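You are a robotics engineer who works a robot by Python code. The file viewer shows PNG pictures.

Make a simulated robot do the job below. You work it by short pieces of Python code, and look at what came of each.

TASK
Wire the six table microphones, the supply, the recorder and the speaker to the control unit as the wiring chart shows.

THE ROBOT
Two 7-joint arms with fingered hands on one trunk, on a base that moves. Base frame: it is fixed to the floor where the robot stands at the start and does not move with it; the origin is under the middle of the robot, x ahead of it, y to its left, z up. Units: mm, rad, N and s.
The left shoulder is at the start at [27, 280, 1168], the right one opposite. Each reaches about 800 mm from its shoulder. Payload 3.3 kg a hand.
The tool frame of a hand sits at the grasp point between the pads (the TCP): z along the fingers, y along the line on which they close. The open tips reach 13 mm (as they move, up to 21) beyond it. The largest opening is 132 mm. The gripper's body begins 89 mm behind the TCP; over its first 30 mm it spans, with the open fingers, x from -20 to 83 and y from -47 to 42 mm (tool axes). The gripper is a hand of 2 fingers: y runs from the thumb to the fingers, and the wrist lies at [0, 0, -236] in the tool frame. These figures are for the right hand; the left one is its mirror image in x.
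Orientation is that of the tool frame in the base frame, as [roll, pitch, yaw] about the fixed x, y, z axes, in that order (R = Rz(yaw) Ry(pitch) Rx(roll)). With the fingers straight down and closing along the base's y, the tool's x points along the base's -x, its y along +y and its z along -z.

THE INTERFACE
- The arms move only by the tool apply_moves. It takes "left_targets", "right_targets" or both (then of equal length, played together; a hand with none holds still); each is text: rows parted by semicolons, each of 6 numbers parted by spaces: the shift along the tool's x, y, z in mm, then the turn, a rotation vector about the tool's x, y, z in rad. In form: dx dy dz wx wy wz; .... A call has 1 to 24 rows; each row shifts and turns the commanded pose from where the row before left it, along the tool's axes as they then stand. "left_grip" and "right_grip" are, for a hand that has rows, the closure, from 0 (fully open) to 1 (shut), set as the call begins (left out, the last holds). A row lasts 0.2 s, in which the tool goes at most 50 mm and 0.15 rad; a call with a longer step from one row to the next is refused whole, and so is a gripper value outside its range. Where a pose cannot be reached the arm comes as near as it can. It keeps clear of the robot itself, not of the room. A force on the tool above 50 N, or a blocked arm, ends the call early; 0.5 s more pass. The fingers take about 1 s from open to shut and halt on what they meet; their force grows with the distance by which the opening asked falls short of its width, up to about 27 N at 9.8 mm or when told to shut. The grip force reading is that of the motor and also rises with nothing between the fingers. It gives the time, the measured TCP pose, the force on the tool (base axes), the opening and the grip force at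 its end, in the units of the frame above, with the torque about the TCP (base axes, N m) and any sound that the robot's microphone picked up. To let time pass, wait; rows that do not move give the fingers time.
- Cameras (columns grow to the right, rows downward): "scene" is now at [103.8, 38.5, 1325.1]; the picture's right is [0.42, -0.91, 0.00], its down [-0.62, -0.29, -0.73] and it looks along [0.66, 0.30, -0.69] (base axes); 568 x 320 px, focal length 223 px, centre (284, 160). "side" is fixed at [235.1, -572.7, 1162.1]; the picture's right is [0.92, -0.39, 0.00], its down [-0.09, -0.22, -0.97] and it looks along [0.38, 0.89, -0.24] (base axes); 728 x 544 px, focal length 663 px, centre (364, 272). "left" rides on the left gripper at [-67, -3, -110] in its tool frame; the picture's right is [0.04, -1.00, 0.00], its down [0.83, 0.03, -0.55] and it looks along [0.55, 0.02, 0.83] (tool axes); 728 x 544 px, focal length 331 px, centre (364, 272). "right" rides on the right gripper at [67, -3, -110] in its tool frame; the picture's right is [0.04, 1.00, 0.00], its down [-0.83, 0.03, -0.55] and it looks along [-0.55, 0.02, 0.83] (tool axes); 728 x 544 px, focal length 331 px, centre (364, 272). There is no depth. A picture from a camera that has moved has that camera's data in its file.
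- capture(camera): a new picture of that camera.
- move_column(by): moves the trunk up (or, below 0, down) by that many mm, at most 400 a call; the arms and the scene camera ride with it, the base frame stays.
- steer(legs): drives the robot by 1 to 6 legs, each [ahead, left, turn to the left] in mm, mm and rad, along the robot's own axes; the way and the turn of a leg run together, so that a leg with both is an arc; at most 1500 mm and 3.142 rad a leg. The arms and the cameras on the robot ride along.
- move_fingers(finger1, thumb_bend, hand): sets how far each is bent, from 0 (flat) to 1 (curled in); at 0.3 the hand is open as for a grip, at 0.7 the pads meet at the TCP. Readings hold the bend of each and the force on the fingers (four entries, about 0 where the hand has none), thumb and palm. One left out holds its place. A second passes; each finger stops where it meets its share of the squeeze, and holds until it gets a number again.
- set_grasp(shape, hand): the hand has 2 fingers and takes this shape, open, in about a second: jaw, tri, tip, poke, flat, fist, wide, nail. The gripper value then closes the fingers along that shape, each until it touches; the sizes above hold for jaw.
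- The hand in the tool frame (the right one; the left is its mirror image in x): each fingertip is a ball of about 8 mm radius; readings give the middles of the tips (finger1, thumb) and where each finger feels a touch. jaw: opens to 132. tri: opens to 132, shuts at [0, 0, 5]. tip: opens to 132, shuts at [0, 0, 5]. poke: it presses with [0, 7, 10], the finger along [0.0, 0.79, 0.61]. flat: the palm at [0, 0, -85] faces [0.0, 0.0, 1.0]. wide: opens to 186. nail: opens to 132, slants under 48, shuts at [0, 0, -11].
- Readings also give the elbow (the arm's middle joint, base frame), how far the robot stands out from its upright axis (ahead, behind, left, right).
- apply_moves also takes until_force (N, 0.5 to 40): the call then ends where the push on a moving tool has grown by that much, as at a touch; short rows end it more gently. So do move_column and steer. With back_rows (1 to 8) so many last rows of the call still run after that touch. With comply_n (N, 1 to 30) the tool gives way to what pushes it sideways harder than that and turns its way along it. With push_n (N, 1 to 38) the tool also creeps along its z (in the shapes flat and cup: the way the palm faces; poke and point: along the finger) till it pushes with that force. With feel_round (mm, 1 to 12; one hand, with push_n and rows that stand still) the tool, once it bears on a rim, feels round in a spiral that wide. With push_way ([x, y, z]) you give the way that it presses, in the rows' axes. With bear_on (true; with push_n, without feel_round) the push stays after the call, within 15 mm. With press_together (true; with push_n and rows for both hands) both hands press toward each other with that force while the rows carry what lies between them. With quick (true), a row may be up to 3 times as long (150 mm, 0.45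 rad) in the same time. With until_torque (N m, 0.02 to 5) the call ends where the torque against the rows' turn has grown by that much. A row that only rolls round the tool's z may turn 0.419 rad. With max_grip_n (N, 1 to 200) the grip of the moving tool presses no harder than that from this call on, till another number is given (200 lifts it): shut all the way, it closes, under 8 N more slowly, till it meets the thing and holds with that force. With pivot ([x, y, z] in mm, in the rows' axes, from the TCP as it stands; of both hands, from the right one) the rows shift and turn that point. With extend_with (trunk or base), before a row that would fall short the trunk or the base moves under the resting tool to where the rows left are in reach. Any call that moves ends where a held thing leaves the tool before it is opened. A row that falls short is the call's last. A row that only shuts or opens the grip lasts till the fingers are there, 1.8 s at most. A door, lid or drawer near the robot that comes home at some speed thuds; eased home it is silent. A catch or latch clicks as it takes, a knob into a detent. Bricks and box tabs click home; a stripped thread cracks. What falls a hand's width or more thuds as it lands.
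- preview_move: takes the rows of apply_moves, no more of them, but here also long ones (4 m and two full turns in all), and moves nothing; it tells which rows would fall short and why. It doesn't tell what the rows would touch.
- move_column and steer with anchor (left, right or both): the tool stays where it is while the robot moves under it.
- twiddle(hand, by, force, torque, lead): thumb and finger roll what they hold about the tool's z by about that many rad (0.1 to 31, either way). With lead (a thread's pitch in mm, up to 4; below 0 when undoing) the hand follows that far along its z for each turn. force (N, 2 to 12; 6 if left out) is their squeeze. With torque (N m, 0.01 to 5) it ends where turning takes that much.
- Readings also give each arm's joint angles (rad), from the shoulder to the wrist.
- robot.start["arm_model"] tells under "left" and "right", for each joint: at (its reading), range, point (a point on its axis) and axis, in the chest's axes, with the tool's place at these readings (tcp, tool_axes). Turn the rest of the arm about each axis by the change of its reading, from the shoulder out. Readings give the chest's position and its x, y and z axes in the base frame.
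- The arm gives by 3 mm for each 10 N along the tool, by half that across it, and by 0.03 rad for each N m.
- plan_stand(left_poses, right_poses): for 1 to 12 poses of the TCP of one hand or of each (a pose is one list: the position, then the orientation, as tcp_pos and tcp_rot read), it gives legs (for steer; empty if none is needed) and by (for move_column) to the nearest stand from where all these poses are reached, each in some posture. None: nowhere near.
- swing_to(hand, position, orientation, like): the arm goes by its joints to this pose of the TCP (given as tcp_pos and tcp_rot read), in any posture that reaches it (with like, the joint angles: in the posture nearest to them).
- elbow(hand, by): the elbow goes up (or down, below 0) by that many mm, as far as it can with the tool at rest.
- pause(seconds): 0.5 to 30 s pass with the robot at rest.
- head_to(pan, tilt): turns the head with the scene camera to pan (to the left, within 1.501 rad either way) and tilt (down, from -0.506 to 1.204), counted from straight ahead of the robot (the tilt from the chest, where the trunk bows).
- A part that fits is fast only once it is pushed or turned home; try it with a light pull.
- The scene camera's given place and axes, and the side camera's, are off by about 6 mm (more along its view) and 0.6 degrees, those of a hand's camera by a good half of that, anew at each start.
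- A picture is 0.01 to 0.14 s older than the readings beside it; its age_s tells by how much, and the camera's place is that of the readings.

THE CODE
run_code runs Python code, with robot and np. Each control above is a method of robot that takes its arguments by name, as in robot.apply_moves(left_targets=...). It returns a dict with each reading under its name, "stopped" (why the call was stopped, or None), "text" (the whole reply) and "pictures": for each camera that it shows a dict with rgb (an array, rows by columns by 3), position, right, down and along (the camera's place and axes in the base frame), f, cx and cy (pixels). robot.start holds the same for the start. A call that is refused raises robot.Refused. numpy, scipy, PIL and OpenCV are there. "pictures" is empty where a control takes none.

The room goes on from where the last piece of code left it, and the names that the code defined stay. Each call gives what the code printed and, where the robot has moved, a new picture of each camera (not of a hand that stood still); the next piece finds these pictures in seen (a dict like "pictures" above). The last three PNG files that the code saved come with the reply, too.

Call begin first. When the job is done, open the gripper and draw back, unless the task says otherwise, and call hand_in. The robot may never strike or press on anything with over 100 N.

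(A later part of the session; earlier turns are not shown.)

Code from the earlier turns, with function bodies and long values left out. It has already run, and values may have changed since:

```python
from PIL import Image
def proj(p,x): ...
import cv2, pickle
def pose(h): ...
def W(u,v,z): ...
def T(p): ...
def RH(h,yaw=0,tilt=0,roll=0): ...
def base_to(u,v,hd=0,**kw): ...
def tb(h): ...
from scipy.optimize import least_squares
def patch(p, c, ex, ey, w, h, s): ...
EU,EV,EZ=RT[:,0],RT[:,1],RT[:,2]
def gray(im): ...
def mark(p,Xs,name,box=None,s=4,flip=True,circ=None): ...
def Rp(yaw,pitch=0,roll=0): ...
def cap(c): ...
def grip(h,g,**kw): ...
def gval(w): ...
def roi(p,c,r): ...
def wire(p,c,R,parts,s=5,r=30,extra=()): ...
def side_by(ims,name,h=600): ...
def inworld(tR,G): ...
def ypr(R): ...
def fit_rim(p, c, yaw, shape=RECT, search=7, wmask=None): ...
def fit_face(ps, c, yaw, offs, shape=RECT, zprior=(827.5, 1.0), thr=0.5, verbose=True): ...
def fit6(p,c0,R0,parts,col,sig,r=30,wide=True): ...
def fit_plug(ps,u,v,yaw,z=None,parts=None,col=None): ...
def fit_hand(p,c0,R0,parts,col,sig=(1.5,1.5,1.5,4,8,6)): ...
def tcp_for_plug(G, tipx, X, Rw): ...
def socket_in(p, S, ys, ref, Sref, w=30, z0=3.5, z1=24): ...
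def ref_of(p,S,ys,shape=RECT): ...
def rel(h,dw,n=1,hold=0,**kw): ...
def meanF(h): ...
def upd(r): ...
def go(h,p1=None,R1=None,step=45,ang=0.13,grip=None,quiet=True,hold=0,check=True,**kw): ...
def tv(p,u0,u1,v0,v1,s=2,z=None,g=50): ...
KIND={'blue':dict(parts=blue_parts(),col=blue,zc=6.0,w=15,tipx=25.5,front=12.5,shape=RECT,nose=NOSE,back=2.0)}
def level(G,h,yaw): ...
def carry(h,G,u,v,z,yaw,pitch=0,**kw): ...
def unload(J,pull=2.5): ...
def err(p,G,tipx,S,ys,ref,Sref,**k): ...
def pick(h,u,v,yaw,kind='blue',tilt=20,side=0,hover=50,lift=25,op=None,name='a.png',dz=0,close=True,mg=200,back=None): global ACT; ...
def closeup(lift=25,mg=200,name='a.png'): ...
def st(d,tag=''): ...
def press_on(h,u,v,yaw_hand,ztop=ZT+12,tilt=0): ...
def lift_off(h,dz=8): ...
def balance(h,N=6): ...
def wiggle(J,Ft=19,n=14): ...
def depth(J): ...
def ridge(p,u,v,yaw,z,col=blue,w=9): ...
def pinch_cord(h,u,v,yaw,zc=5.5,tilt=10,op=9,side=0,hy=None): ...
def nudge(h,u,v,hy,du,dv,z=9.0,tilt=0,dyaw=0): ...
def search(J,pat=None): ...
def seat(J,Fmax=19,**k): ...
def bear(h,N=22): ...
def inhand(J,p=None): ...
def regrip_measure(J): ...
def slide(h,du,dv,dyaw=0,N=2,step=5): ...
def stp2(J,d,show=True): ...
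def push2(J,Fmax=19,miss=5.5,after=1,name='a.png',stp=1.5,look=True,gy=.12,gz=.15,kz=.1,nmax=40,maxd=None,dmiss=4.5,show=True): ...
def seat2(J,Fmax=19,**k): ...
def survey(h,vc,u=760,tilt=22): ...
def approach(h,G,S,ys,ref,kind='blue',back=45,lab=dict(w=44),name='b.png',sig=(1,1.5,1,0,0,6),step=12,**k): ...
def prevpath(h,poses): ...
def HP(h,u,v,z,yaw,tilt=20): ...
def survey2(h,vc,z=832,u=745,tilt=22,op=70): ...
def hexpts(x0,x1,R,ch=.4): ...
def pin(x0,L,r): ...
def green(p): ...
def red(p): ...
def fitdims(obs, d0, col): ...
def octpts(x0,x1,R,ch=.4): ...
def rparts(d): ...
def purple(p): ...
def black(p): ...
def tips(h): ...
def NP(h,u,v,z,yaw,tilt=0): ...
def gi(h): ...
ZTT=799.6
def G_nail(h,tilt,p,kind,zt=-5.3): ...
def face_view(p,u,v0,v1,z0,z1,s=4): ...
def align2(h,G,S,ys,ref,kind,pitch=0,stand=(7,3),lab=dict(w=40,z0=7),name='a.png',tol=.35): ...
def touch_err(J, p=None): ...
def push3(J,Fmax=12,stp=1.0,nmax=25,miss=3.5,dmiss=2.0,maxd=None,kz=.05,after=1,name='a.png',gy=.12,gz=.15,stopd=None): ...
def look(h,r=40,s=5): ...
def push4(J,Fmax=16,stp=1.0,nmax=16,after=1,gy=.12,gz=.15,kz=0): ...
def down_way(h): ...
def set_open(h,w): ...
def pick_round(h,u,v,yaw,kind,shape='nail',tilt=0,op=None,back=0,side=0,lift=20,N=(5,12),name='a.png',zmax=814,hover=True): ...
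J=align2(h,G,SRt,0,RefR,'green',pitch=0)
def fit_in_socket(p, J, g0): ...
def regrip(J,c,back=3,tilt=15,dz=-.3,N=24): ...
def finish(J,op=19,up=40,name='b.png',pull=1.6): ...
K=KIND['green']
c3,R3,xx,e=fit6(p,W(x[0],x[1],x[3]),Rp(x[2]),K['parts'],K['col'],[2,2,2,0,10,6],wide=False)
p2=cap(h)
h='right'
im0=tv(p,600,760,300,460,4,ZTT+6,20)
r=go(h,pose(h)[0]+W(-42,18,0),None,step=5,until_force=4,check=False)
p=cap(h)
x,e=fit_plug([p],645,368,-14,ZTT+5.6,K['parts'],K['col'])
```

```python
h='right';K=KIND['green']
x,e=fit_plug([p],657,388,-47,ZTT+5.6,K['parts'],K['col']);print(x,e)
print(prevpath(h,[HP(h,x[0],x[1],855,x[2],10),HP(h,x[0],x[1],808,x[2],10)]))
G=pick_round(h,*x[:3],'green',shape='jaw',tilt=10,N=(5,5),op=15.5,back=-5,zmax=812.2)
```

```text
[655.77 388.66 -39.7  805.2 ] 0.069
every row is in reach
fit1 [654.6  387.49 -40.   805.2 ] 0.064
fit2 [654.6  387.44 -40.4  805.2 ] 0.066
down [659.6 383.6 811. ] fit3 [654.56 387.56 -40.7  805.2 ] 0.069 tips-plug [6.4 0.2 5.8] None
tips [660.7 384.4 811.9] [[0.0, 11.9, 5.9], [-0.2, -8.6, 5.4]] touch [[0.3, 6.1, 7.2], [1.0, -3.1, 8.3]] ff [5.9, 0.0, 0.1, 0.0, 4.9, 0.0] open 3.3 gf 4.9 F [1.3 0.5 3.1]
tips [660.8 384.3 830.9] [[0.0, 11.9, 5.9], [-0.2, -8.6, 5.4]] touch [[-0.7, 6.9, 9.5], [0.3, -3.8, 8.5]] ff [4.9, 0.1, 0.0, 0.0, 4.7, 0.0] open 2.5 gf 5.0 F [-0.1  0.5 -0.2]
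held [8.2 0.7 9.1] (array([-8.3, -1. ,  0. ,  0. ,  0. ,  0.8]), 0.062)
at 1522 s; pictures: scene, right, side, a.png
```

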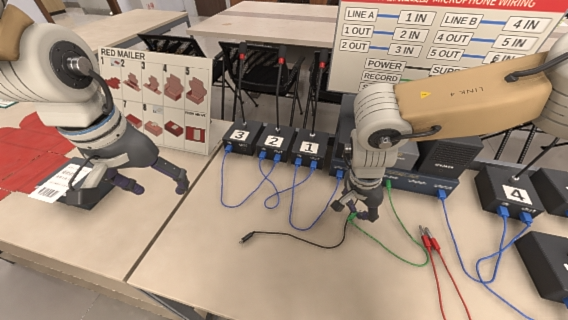

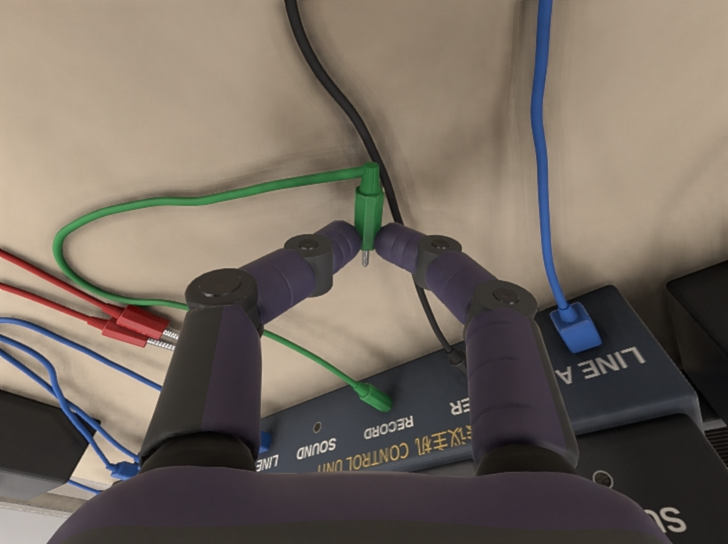

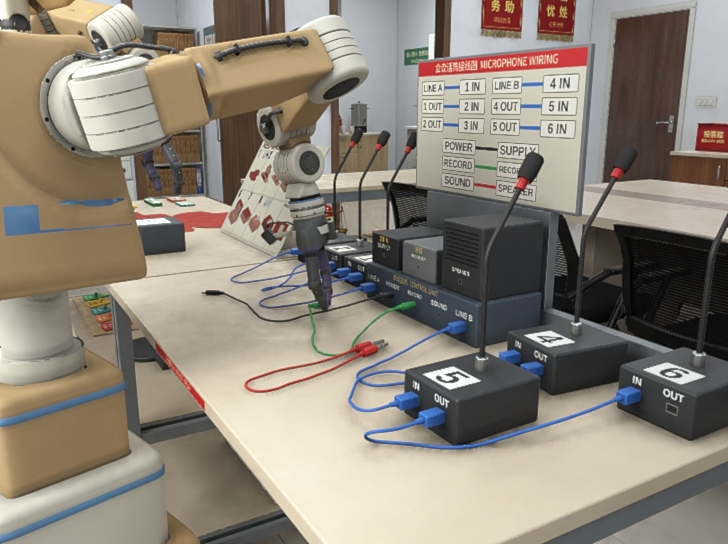

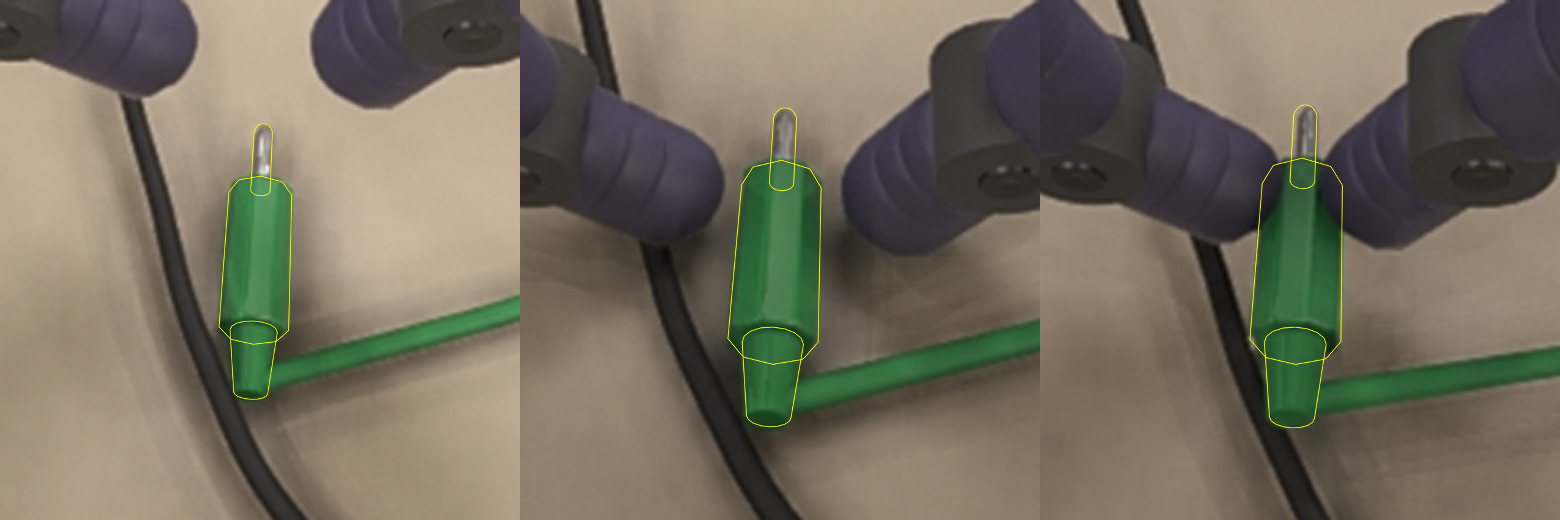

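```python
h='right'
carry(h,G,628,345,820,-22,0,step=6,ang=.06,hold=2)
r=rel(h,[0,0,-20],10,until_force=1.5);print(r['stopped'] is not None,T(tips(h)).round(1))
upd(robot.pause(seconds=1))
grip(h,gval(16),max_grip_n=200);upd(robot.pause(seconds=1.5));im0=look(h)
lift_off(h,40)
go(h,W(630,345,880),RH(h,-22,0),step=20,hold=2)
upd(robot.set_grasp(shape='nail',hand='right'))
go(h,*NP(h,630,345,855,-22,0),step=20,grip=gval(19),hold=7)
p=cap(h);x,e=fit_plug([p],628,345,-22,ZTT+5.6,K['parts'],K['col']);print(x,e)
side_by([im0,wire(p,W(x[0],x[1],x[3]),Rp(x[2]),K['parts']+K['nose'],r=70)],'a.png',700)
```

```text
True [636.4 344.2 811.2]
[605.32 354.32 -21.2  805.2 ] 0.302
at 1536 s; pictures: scene, right, side, a.png
```

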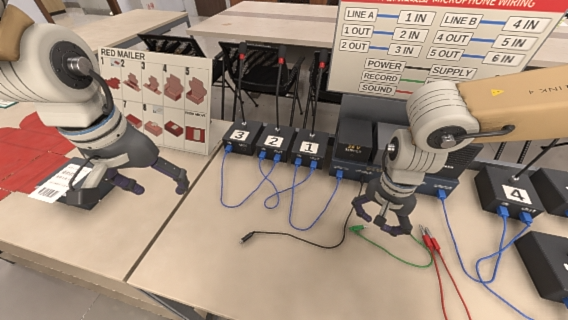

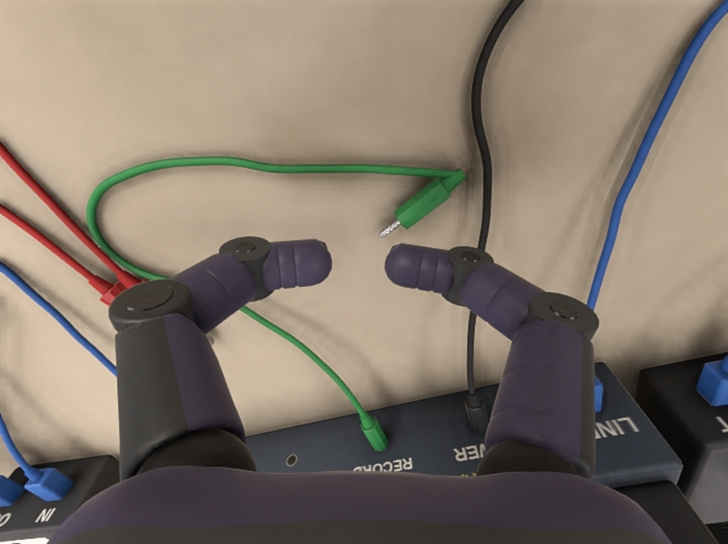

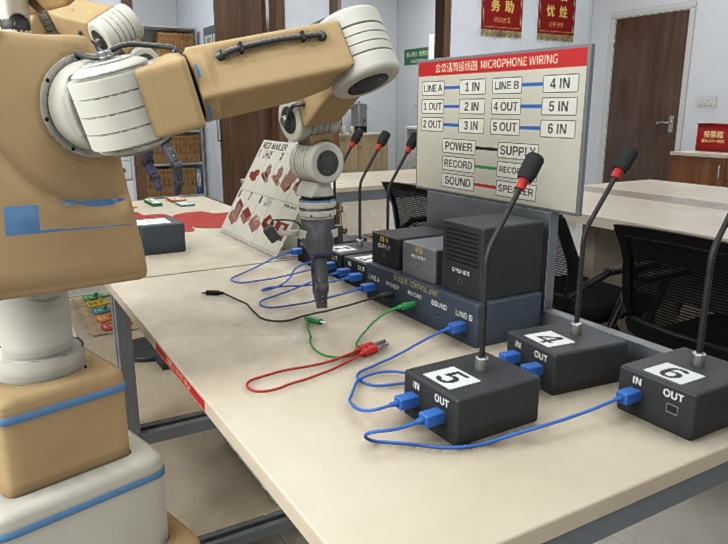

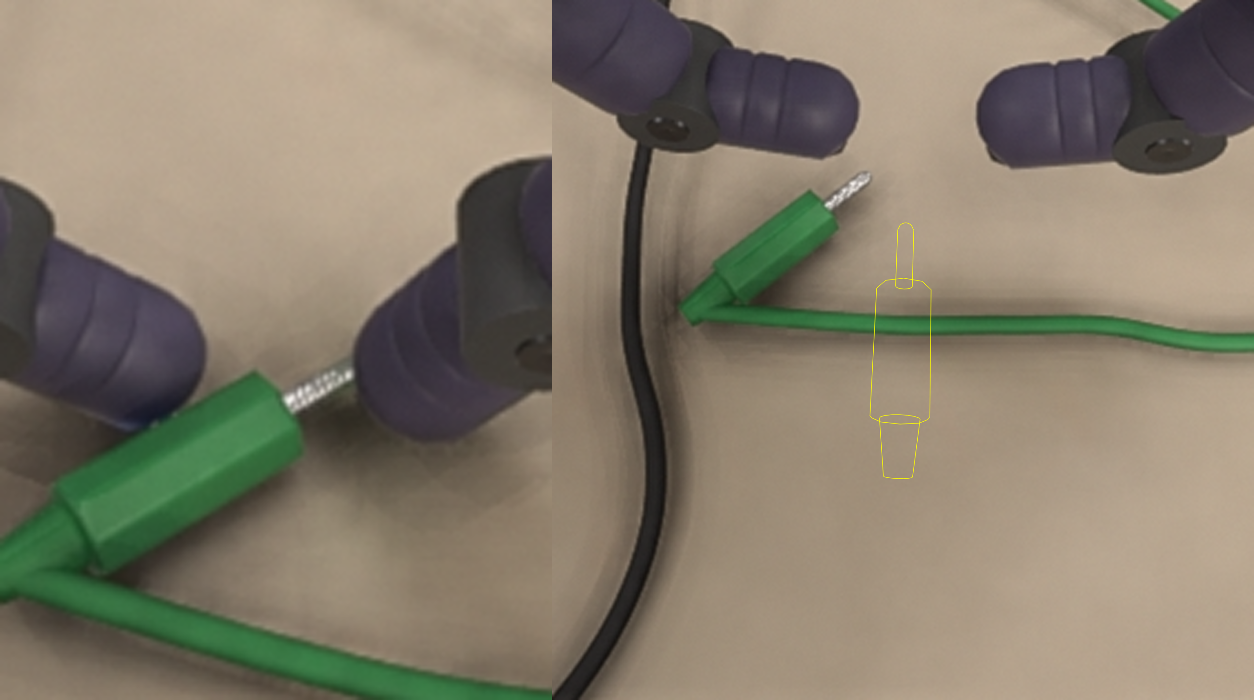

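```python
h='right'
x,e=fit_plug([p],630,371,-72,ZTT+5.6,K['parts'],K['col']);print(x,e)
print(prevpath(h,[NP(h,x[0],x[1],855,x[2],0),NP(h,x[0],x[1],808,x[2],0)]))
KIND['green']['emax']=.13
G=pick_round(h,*x[:3],'green',shape='nail',tilt=0,N=(5,12),op=17,back=-1.5,zmax=813)
```

```text
[634.7  372.78 -67.1  805.2 ] 0.089
every row is in reach
fit1 [635.22 371.97 -66.9  805.2 ] 0.088
fit2 [634.96 373.25 -67.   805.2 ] 0.09
down [634.5 370.1 810.5] fit3 [634.5  372.32 -66.9  805.2 ] 0.089 tips-plug [ 2.1 -0.8  5.3] None
tips [633.5 371.  810.5] [[-0.1, 9.6, -10.9], [-0.3, -12.9, -11.8]] touch [[2.4, 4.9, -7.7], [-1.8, -6.8, -9.0]] ff [4.3, 0.1, 0.0, 0.0, 3.5, 0.0] open 7.9 gf 4.8 F [-0.6 -0.1  2.5]
tips [635.1 369.9 829.7] [[-0.1, 9.6, -10.9], [0.3, -11.7, -12.4]] touch [[0.8, 4.7, -8.2], [-1.1, -6.2, -7.8]] ff [9.9, 0.1, 0.0, 0.0, 10.3, 0.0] open 5.6 gf 11.7 F [-0.1  0.  -0.2]
held [ 2.9 -1.1 -4.8] (array([-2.9, -0. ,  0. ,  0. ,  0. ,  0.1]), 0.085)
at 1550 s; pictures: scene, right, side, a.png
```

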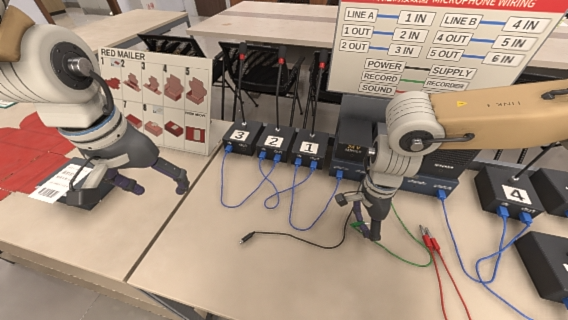

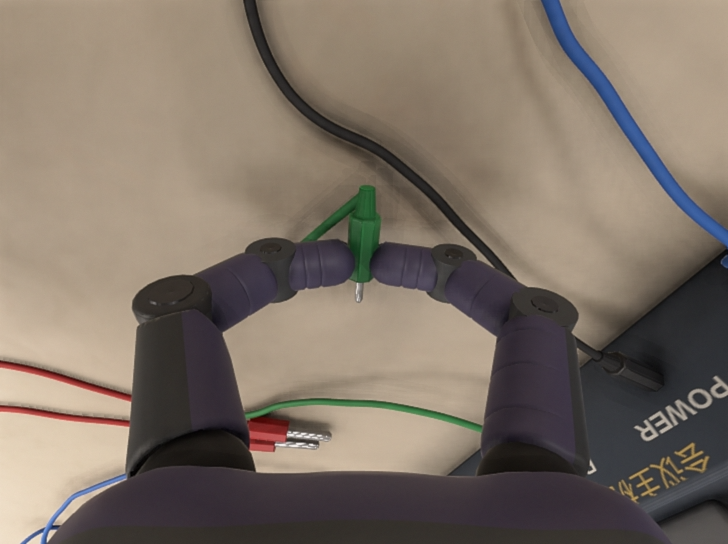

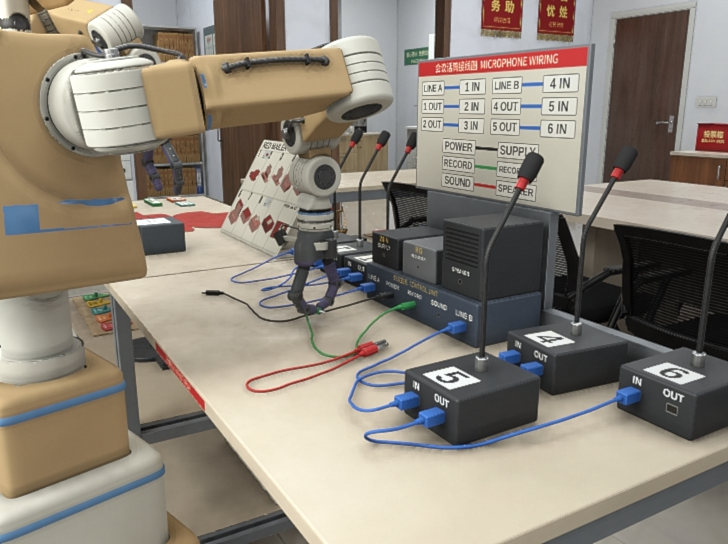

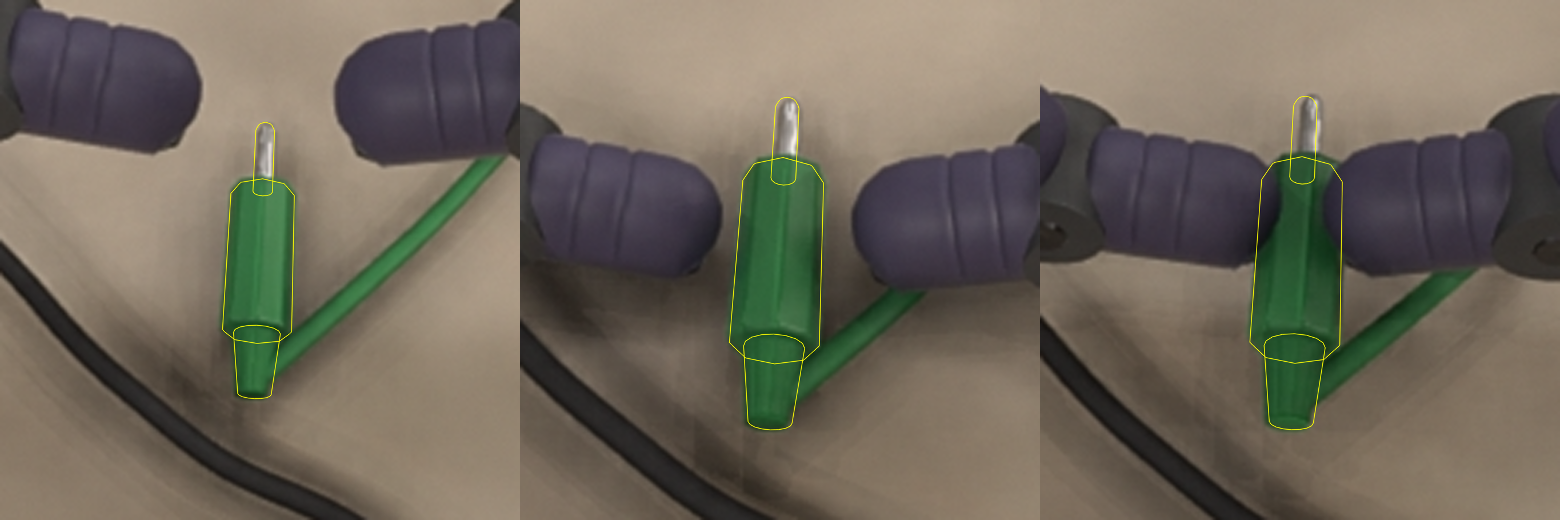

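```python
import inspect
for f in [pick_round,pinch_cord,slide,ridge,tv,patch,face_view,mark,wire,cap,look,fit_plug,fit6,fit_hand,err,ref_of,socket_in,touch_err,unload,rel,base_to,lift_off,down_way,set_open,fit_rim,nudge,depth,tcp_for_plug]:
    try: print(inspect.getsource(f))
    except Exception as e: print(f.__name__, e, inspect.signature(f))
print(KIND)
tb('right');tb('left')
from PIL import Image
for c in ['scene','side','right']:
    r=robot.capture(camera=c);Image.fromarray(r['pictures'][c]['rgb']).save(c+'.png')
```

```text
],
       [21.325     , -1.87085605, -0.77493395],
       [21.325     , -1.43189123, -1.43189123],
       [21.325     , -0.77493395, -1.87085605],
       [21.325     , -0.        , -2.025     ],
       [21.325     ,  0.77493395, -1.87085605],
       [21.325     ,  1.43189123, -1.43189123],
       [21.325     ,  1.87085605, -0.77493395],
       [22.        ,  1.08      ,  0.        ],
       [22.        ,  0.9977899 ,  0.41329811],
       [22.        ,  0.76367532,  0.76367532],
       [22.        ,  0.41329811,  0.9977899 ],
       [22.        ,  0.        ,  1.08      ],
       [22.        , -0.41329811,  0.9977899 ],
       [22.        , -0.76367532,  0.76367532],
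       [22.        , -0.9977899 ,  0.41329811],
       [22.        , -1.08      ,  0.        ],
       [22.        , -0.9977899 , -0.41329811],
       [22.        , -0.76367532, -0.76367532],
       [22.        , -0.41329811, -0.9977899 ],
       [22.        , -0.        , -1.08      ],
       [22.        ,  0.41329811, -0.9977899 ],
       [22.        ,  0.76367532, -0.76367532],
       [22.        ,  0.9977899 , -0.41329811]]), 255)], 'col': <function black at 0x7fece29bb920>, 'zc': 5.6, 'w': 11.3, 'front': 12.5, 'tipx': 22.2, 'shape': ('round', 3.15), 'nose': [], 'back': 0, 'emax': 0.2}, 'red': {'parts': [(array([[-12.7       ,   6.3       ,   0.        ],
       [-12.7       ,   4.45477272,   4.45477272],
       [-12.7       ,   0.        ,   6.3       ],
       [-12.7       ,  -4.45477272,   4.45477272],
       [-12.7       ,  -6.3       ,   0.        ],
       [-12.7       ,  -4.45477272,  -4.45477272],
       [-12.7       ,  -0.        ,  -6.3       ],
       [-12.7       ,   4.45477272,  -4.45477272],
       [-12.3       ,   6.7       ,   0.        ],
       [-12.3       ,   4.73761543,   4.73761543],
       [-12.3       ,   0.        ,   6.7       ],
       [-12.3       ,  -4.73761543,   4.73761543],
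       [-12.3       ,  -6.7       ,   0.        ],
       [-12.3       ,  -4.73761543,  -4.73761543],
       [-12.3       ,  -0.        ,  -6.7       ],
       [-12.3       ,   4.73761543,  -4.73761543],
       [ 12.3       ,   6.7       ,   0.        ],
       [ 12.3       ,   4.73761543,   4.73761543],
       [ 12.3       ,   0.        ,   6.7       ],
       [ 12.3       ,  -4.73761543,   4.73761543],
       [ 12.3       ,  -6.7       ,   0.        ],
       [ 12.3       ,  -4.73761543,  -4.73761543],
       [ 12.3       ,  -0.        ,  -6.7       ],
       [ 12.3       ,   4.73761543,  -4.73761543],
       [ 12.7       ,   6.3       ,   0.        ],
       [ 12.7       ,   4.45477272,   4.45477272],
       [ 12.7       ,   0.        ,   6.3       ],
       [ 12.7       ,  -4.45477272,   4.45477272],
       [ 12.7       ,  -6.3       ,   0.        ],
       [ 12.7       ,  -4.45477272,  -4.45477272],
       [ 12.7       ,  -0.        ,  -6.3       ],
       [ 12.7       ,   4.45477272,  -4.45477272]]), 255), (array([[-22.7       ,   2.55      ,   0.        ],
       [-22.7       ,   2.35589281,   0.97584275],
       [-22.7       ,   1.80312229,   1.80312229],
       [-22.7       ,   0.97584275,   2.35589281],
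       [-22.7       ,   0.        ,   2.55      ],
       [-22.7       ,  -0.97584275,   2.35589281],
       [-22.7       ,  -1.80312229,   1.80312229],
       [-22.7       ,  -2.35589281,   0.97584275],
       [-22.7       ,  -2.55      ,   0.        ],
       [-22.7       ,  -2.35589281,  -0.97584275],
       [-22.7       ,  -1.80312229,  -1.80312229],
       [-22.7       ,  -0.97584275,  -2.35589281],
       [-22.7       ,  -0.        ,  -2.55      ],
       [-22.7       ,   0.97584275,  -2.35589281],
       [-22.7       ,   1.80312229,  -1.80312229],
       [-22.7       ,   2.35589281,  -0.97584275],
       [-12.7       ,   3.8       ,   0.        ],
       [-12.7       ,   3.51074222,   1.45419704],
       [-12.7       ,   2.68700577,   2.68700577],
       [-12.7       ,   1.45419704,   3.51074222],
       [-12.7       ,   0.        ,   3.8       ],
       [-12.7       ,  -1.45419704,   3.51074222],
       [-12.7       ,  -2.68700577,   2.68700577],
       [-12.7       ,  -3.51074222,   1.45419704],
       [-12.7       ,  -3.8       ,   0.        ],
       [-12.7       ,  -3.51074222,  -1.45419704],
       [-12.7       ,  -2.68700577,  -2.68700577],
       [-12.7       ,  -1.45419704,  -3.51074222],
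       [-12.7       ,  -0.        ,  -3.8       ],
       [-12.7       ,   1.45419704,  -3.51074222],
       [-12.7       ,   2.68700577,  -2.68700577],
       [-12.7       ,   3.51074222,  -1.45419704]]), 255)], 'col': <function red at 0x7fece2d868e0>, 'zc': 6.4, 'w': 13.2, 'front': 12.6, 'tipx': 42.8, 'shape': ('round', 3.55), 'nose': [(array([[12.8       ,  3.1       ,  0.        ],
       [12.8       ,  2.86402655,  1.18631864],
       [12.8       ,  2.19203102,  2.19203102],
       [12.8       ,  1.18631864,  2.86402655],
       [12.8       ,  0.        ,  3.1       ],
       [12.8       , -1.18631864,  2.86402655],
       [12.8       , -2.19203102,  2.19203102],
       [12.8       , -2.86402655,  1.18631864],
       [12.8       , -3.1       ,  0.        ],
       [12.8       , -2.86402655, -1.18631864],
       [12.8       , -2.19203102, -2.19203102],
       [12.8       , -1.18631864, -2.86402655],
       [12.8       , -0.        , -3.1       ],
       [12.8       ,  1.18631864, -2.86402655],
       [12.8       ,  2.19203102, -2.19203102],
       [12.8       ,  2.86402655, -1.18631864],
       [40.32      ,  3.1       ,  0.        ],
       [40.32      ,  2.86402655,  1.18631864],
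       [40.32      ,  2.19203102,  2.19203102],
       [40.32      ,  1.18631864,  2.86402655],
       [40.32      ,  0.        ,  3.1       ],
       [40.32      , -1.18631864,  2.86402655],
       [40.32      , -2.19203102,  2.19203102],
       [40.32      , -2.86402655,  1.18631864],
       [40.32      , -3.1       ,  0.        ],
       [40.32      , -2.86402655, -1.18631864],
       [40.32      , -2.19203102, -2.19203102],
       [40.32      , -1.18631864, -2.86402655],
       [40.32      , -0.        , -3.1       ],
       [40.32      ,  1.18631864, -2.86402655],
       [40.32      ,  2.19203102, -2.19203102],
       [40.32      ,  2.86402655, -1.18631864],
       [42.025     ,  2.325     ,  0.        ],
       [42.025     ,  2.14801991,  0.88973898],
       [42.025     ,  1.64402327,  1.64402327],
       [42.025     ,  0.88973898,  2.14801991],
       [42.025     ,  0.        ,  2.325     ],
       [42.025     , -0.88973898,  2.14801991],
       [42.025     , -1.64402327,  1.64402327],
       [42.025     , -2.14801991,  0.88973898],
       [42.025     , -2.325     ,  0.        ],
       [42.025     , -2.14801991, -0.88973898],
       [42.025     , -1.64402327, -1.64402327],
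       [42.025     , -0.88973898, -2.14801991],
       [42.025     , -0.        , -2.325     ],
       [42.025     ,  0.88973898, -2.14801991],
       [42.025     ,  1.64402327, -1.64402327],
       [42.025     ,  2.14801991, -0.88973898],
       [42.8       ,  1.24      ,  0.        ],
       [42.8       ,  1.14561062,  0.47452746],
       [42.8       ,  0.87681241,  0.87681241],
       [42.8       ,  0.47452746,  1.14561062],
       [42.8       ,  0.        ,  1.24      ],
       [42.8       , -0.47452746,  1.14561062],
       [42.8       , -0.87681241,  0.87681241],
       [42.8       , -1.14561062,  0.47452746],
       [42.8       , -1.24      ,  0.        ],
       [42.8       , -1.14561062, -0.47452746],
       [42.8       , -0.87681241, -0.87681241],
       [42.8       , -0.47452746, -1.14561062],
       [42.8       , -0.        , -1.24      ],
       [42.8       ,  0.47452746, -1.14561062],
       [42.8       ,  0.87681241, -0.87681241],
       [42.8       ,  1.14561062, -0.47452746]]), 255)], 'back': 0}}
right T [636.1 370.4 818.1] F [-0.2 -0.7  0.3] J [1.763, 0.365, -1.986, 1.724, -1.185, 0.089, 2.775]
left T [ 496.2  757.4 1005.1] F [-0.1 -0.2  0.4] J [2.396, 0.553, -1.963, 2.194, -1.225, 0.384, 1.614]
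at 1550 s; pictures: scene.png, side.png, right.png
```

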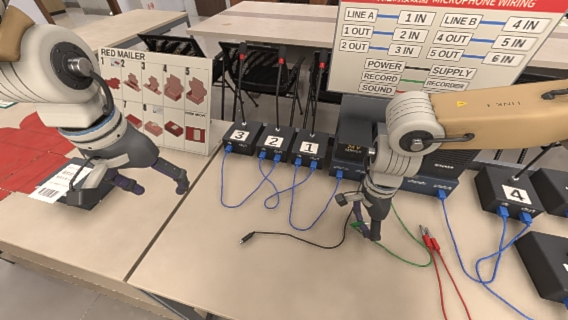

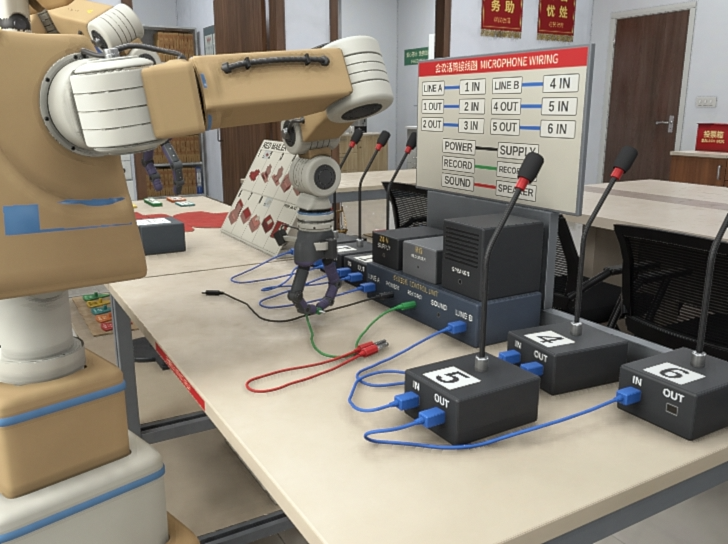

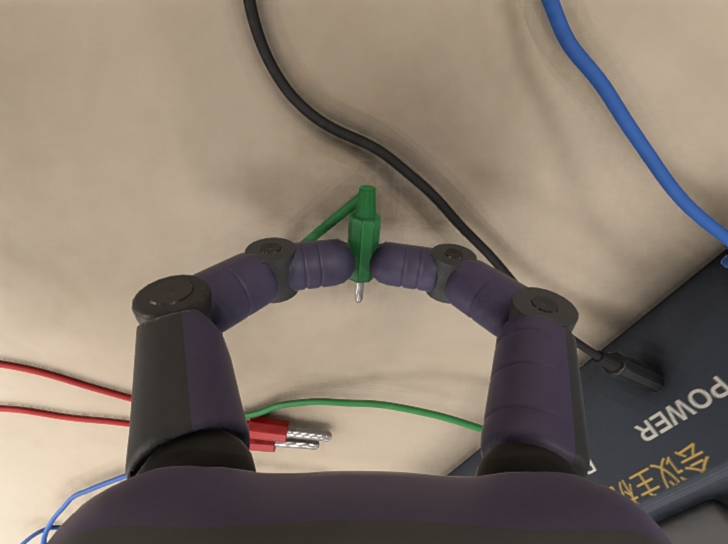

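```python
h='right'
c,R=inworld(pose(h),G);print(T(c).round(1),ypr(R))
carry(h,G,650,350,880,-67,0,step=15)
carry(h,G,680,320,900,-30,0,step=15,ang=.08)
carry(h,G,700,305,900,0,0,step=15,ang=.08,hold=3)
gi(h);tb(h)
p=cap(h)
G2=G_nail(h,0,p,'green',zt=-4.8);print(G2[0].round(1),G2[2:],G[0].round(1))
K=KIND['green']
side_by([wire(p,*inworld(p['tcp'],G2),K['parts']+K['nose'],r=35),mark(p,[],None,None,1)],'a.png',700)
```

```text
[634.  372.6 822.9] [-66.6  -0.5   0.1]
tips [704.3 305.6 906.5] [[-0.1, 9.6, -10.9], [0.3, -11.7, -12.4]] touch [[-0.3, 5.5, -8.0], [-2.2, -5.5, -6.6]] ff [9.9, 0.1, 0.1, 0.0, 9.9, 0.0] open 5.5 gf 12.3 F [0.1 0.3 0. ]
right T [704.4 306.7 894.8] F [0.4 0.3 0.3] J [2.028, 0.466, -2.162, 1.587, -1.173, 0.365, 1.339]
[ 2.1 -1.6 -4.8] (array([-2.1, -0.5,  0. ,  0. ,  0. , -2.2]), 0.072) [ 2.9 -1.1 -4.8]
at 1555 s; pictures: scene, right, side, a.png
```

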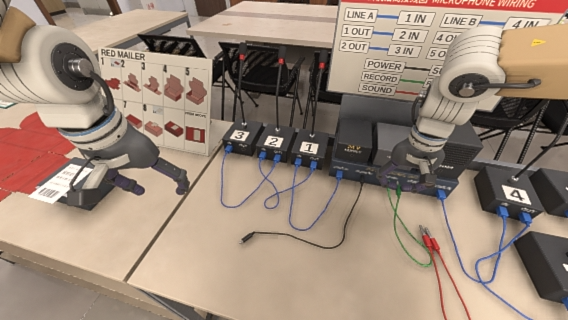

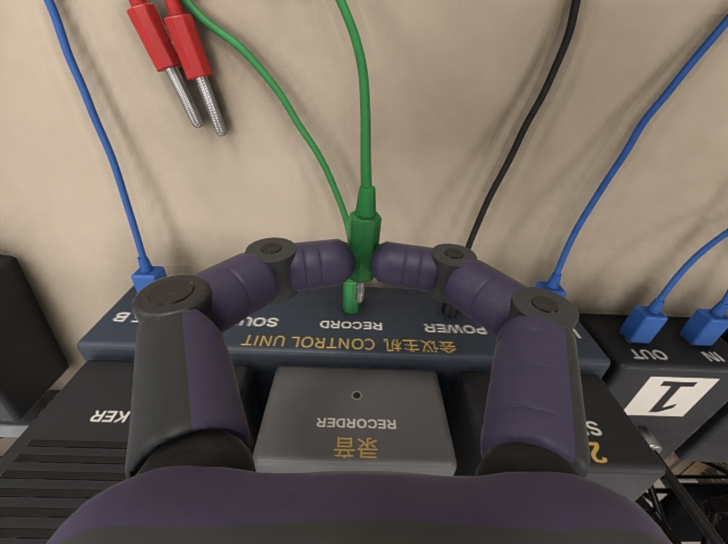

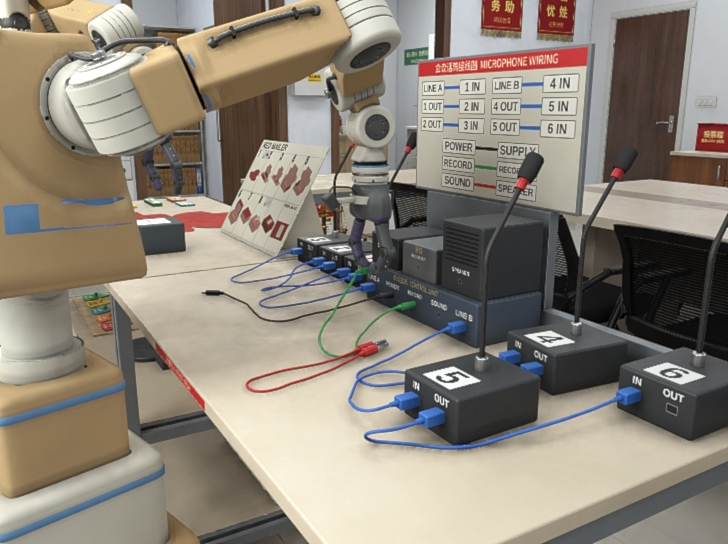

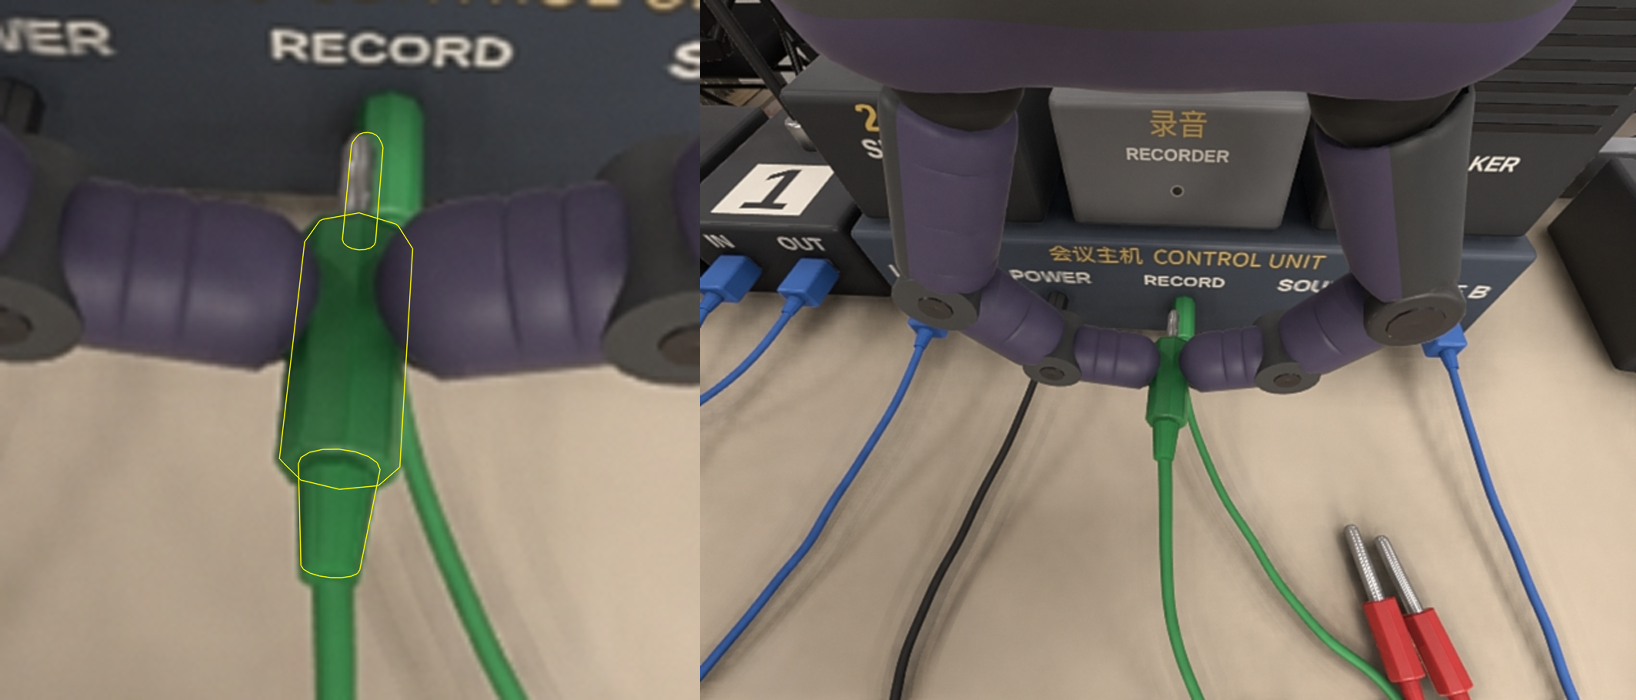

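```python
RS=[p]
for u,v,z in((725,322,925),(735,288,905),(735,305,880),(745,305,905)):
    carry(h,G,u,v,z,0,0,step=15,hold=4);RS.append(cap(h))
shp=KIND['green']['shape']
S,ys,d=fit_face(RS,W(804,305,893),0,[0],shape=shp,zprior=(893,10))
p=RS[-1]
G2=G_nail(h,0,p,'green',zt=-4.8);print(G2[0].round(1),G2[2:],G[0].round(1))
side_by([mark(q,[S],None,roi(q,S,25),6) for q in RS],'b.png',350)
side_by([wire(p,*inworld(p['tcp'],G2),K['parts']+K['nose'],r=35),face_view(RS[-2],T(S)[0],240,370,850,940,6)],'a.png',700)
```

```text
face [800.3 306.4 893.    0. ] n [0.55] chi 0.0 last d [0. 0. 0.]
[ 2.8 -1.1 -4.8] (array([-2.8, -0. ,  0. ,  0. ,  0. ,  2.2]), 0.067) [ 2.9 -1.1 -4.8]
at 1561 s; pictures: scene, right, side, b.png, a.png
```

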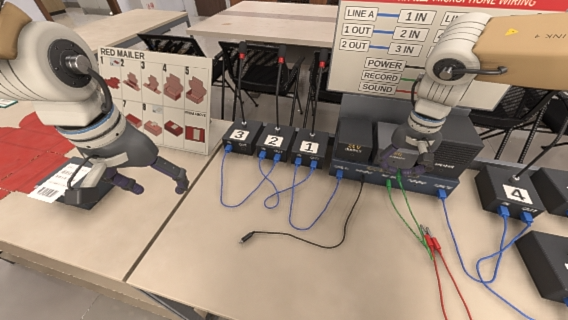

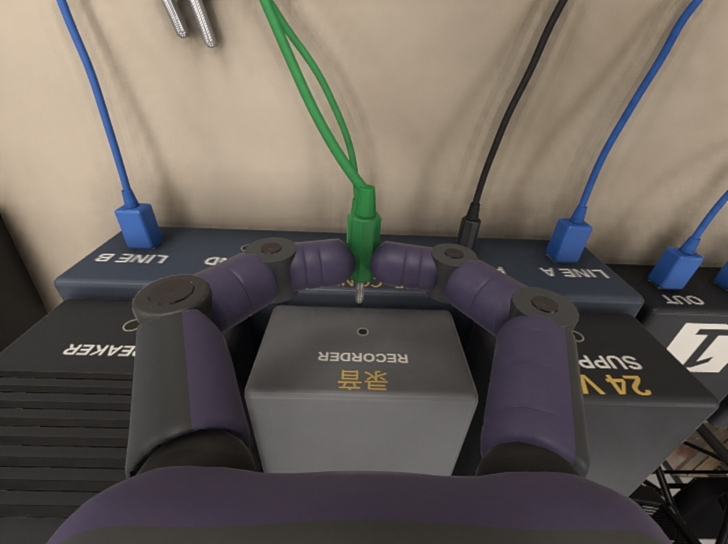

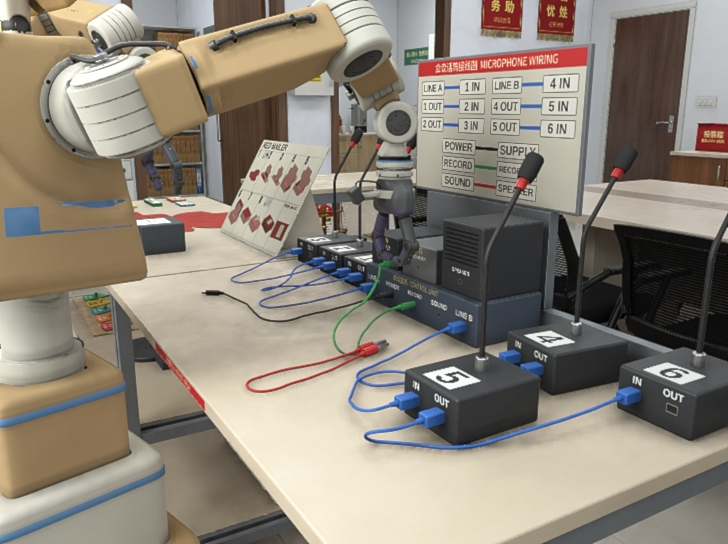

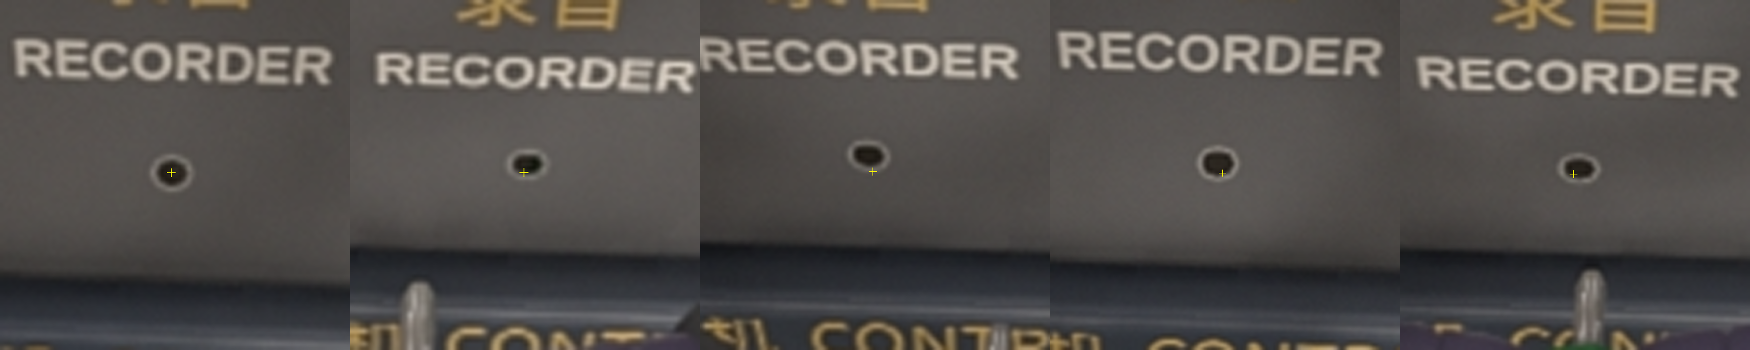

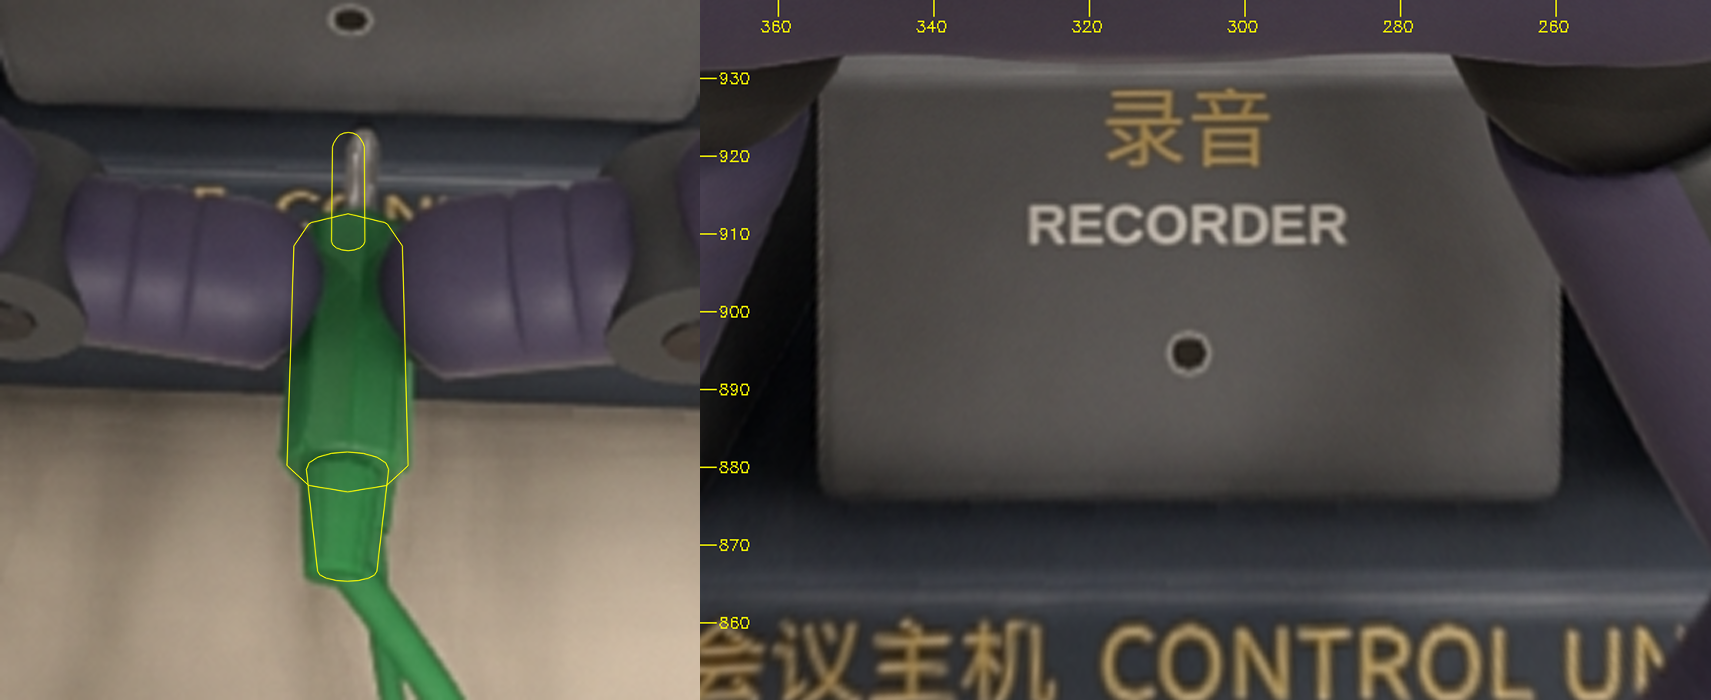

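```python
def hole_px(p,X,r=6):
    im=gray(patch(p,X,-EV,-EZ,2*r+4,2*r+4,10)).astype('f4');n=im.shape[0]
    g=cv2.GaussianBlur(im,(0,0),8);y,x=np.unravel_index(np.argmin(g[20:-20,20:-20]),(n-40,n-40));x+=20;y+=20
    yy,xx=np.mgrid[:n,:n]
    for it in range(3):
        d=np.hypot(xx-x,yy-y);lo=np.percentile(im[d<12],30);hi=np.median(im[(d>35)&(d<50)])
        w=np.clip((hi-im)/(hi-lo)-.3,0,.6)*(d<26);x=(w*xx).sum()/w.sum();y=(w*yy).sum()/w.sum()
    return proj(p,X-EV*((x+.5)/10-r-2)-EZ*((y+.5)/10-r-2))
def tri(ps,uvs,X0):
    f=lambda X: np.concatenate([proj(p,X)-q for p,q in zip(ps,uvs)])
    s=least_squares(f,X0);return s.x,s.fun.round(2)
uvs=[hole_px(q,S) for q in RS]
S,res=tri(RS,uvs,S);print(T(S).round(1),res)
ims=[]
for q in RS[1:4]:
    g=G_nail(h,0,q,'green',zt=-4.8);print(g[0].round(1),g[2:]);ims.append(wire(q,*inworld(q['tcp'],g),K['parts']+K['nose'],r=35))
side_by(ims,'a.png',600)
side_by([mark(q,[S],None,roi(q,S,25),6) for q in RS],'b.png',350)
```

```text
[801.9 306.5 893. ] [ 0.09  1.87  1.09  0.02 -1.22 -2.   -1.32 -0.57  1.61  0.87]
[ 2.2 -1.2 -4.8] (array([-2.2, -0.1,  0. ,  0. ,  0. , -0.9]), 0.035)
[ 2.5 -0.4 -4.8] (array([-2.5,  0.7,  0. ,  0. ,  0. ,  1.3]), 0.114)
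[ 2.2 -1.7 -4.8] (array([-2.2, -0.6,  0. ,  0. ,  0. , -2.1]), 0.091)
at 1561 s; pictures: a.png, b.png
```

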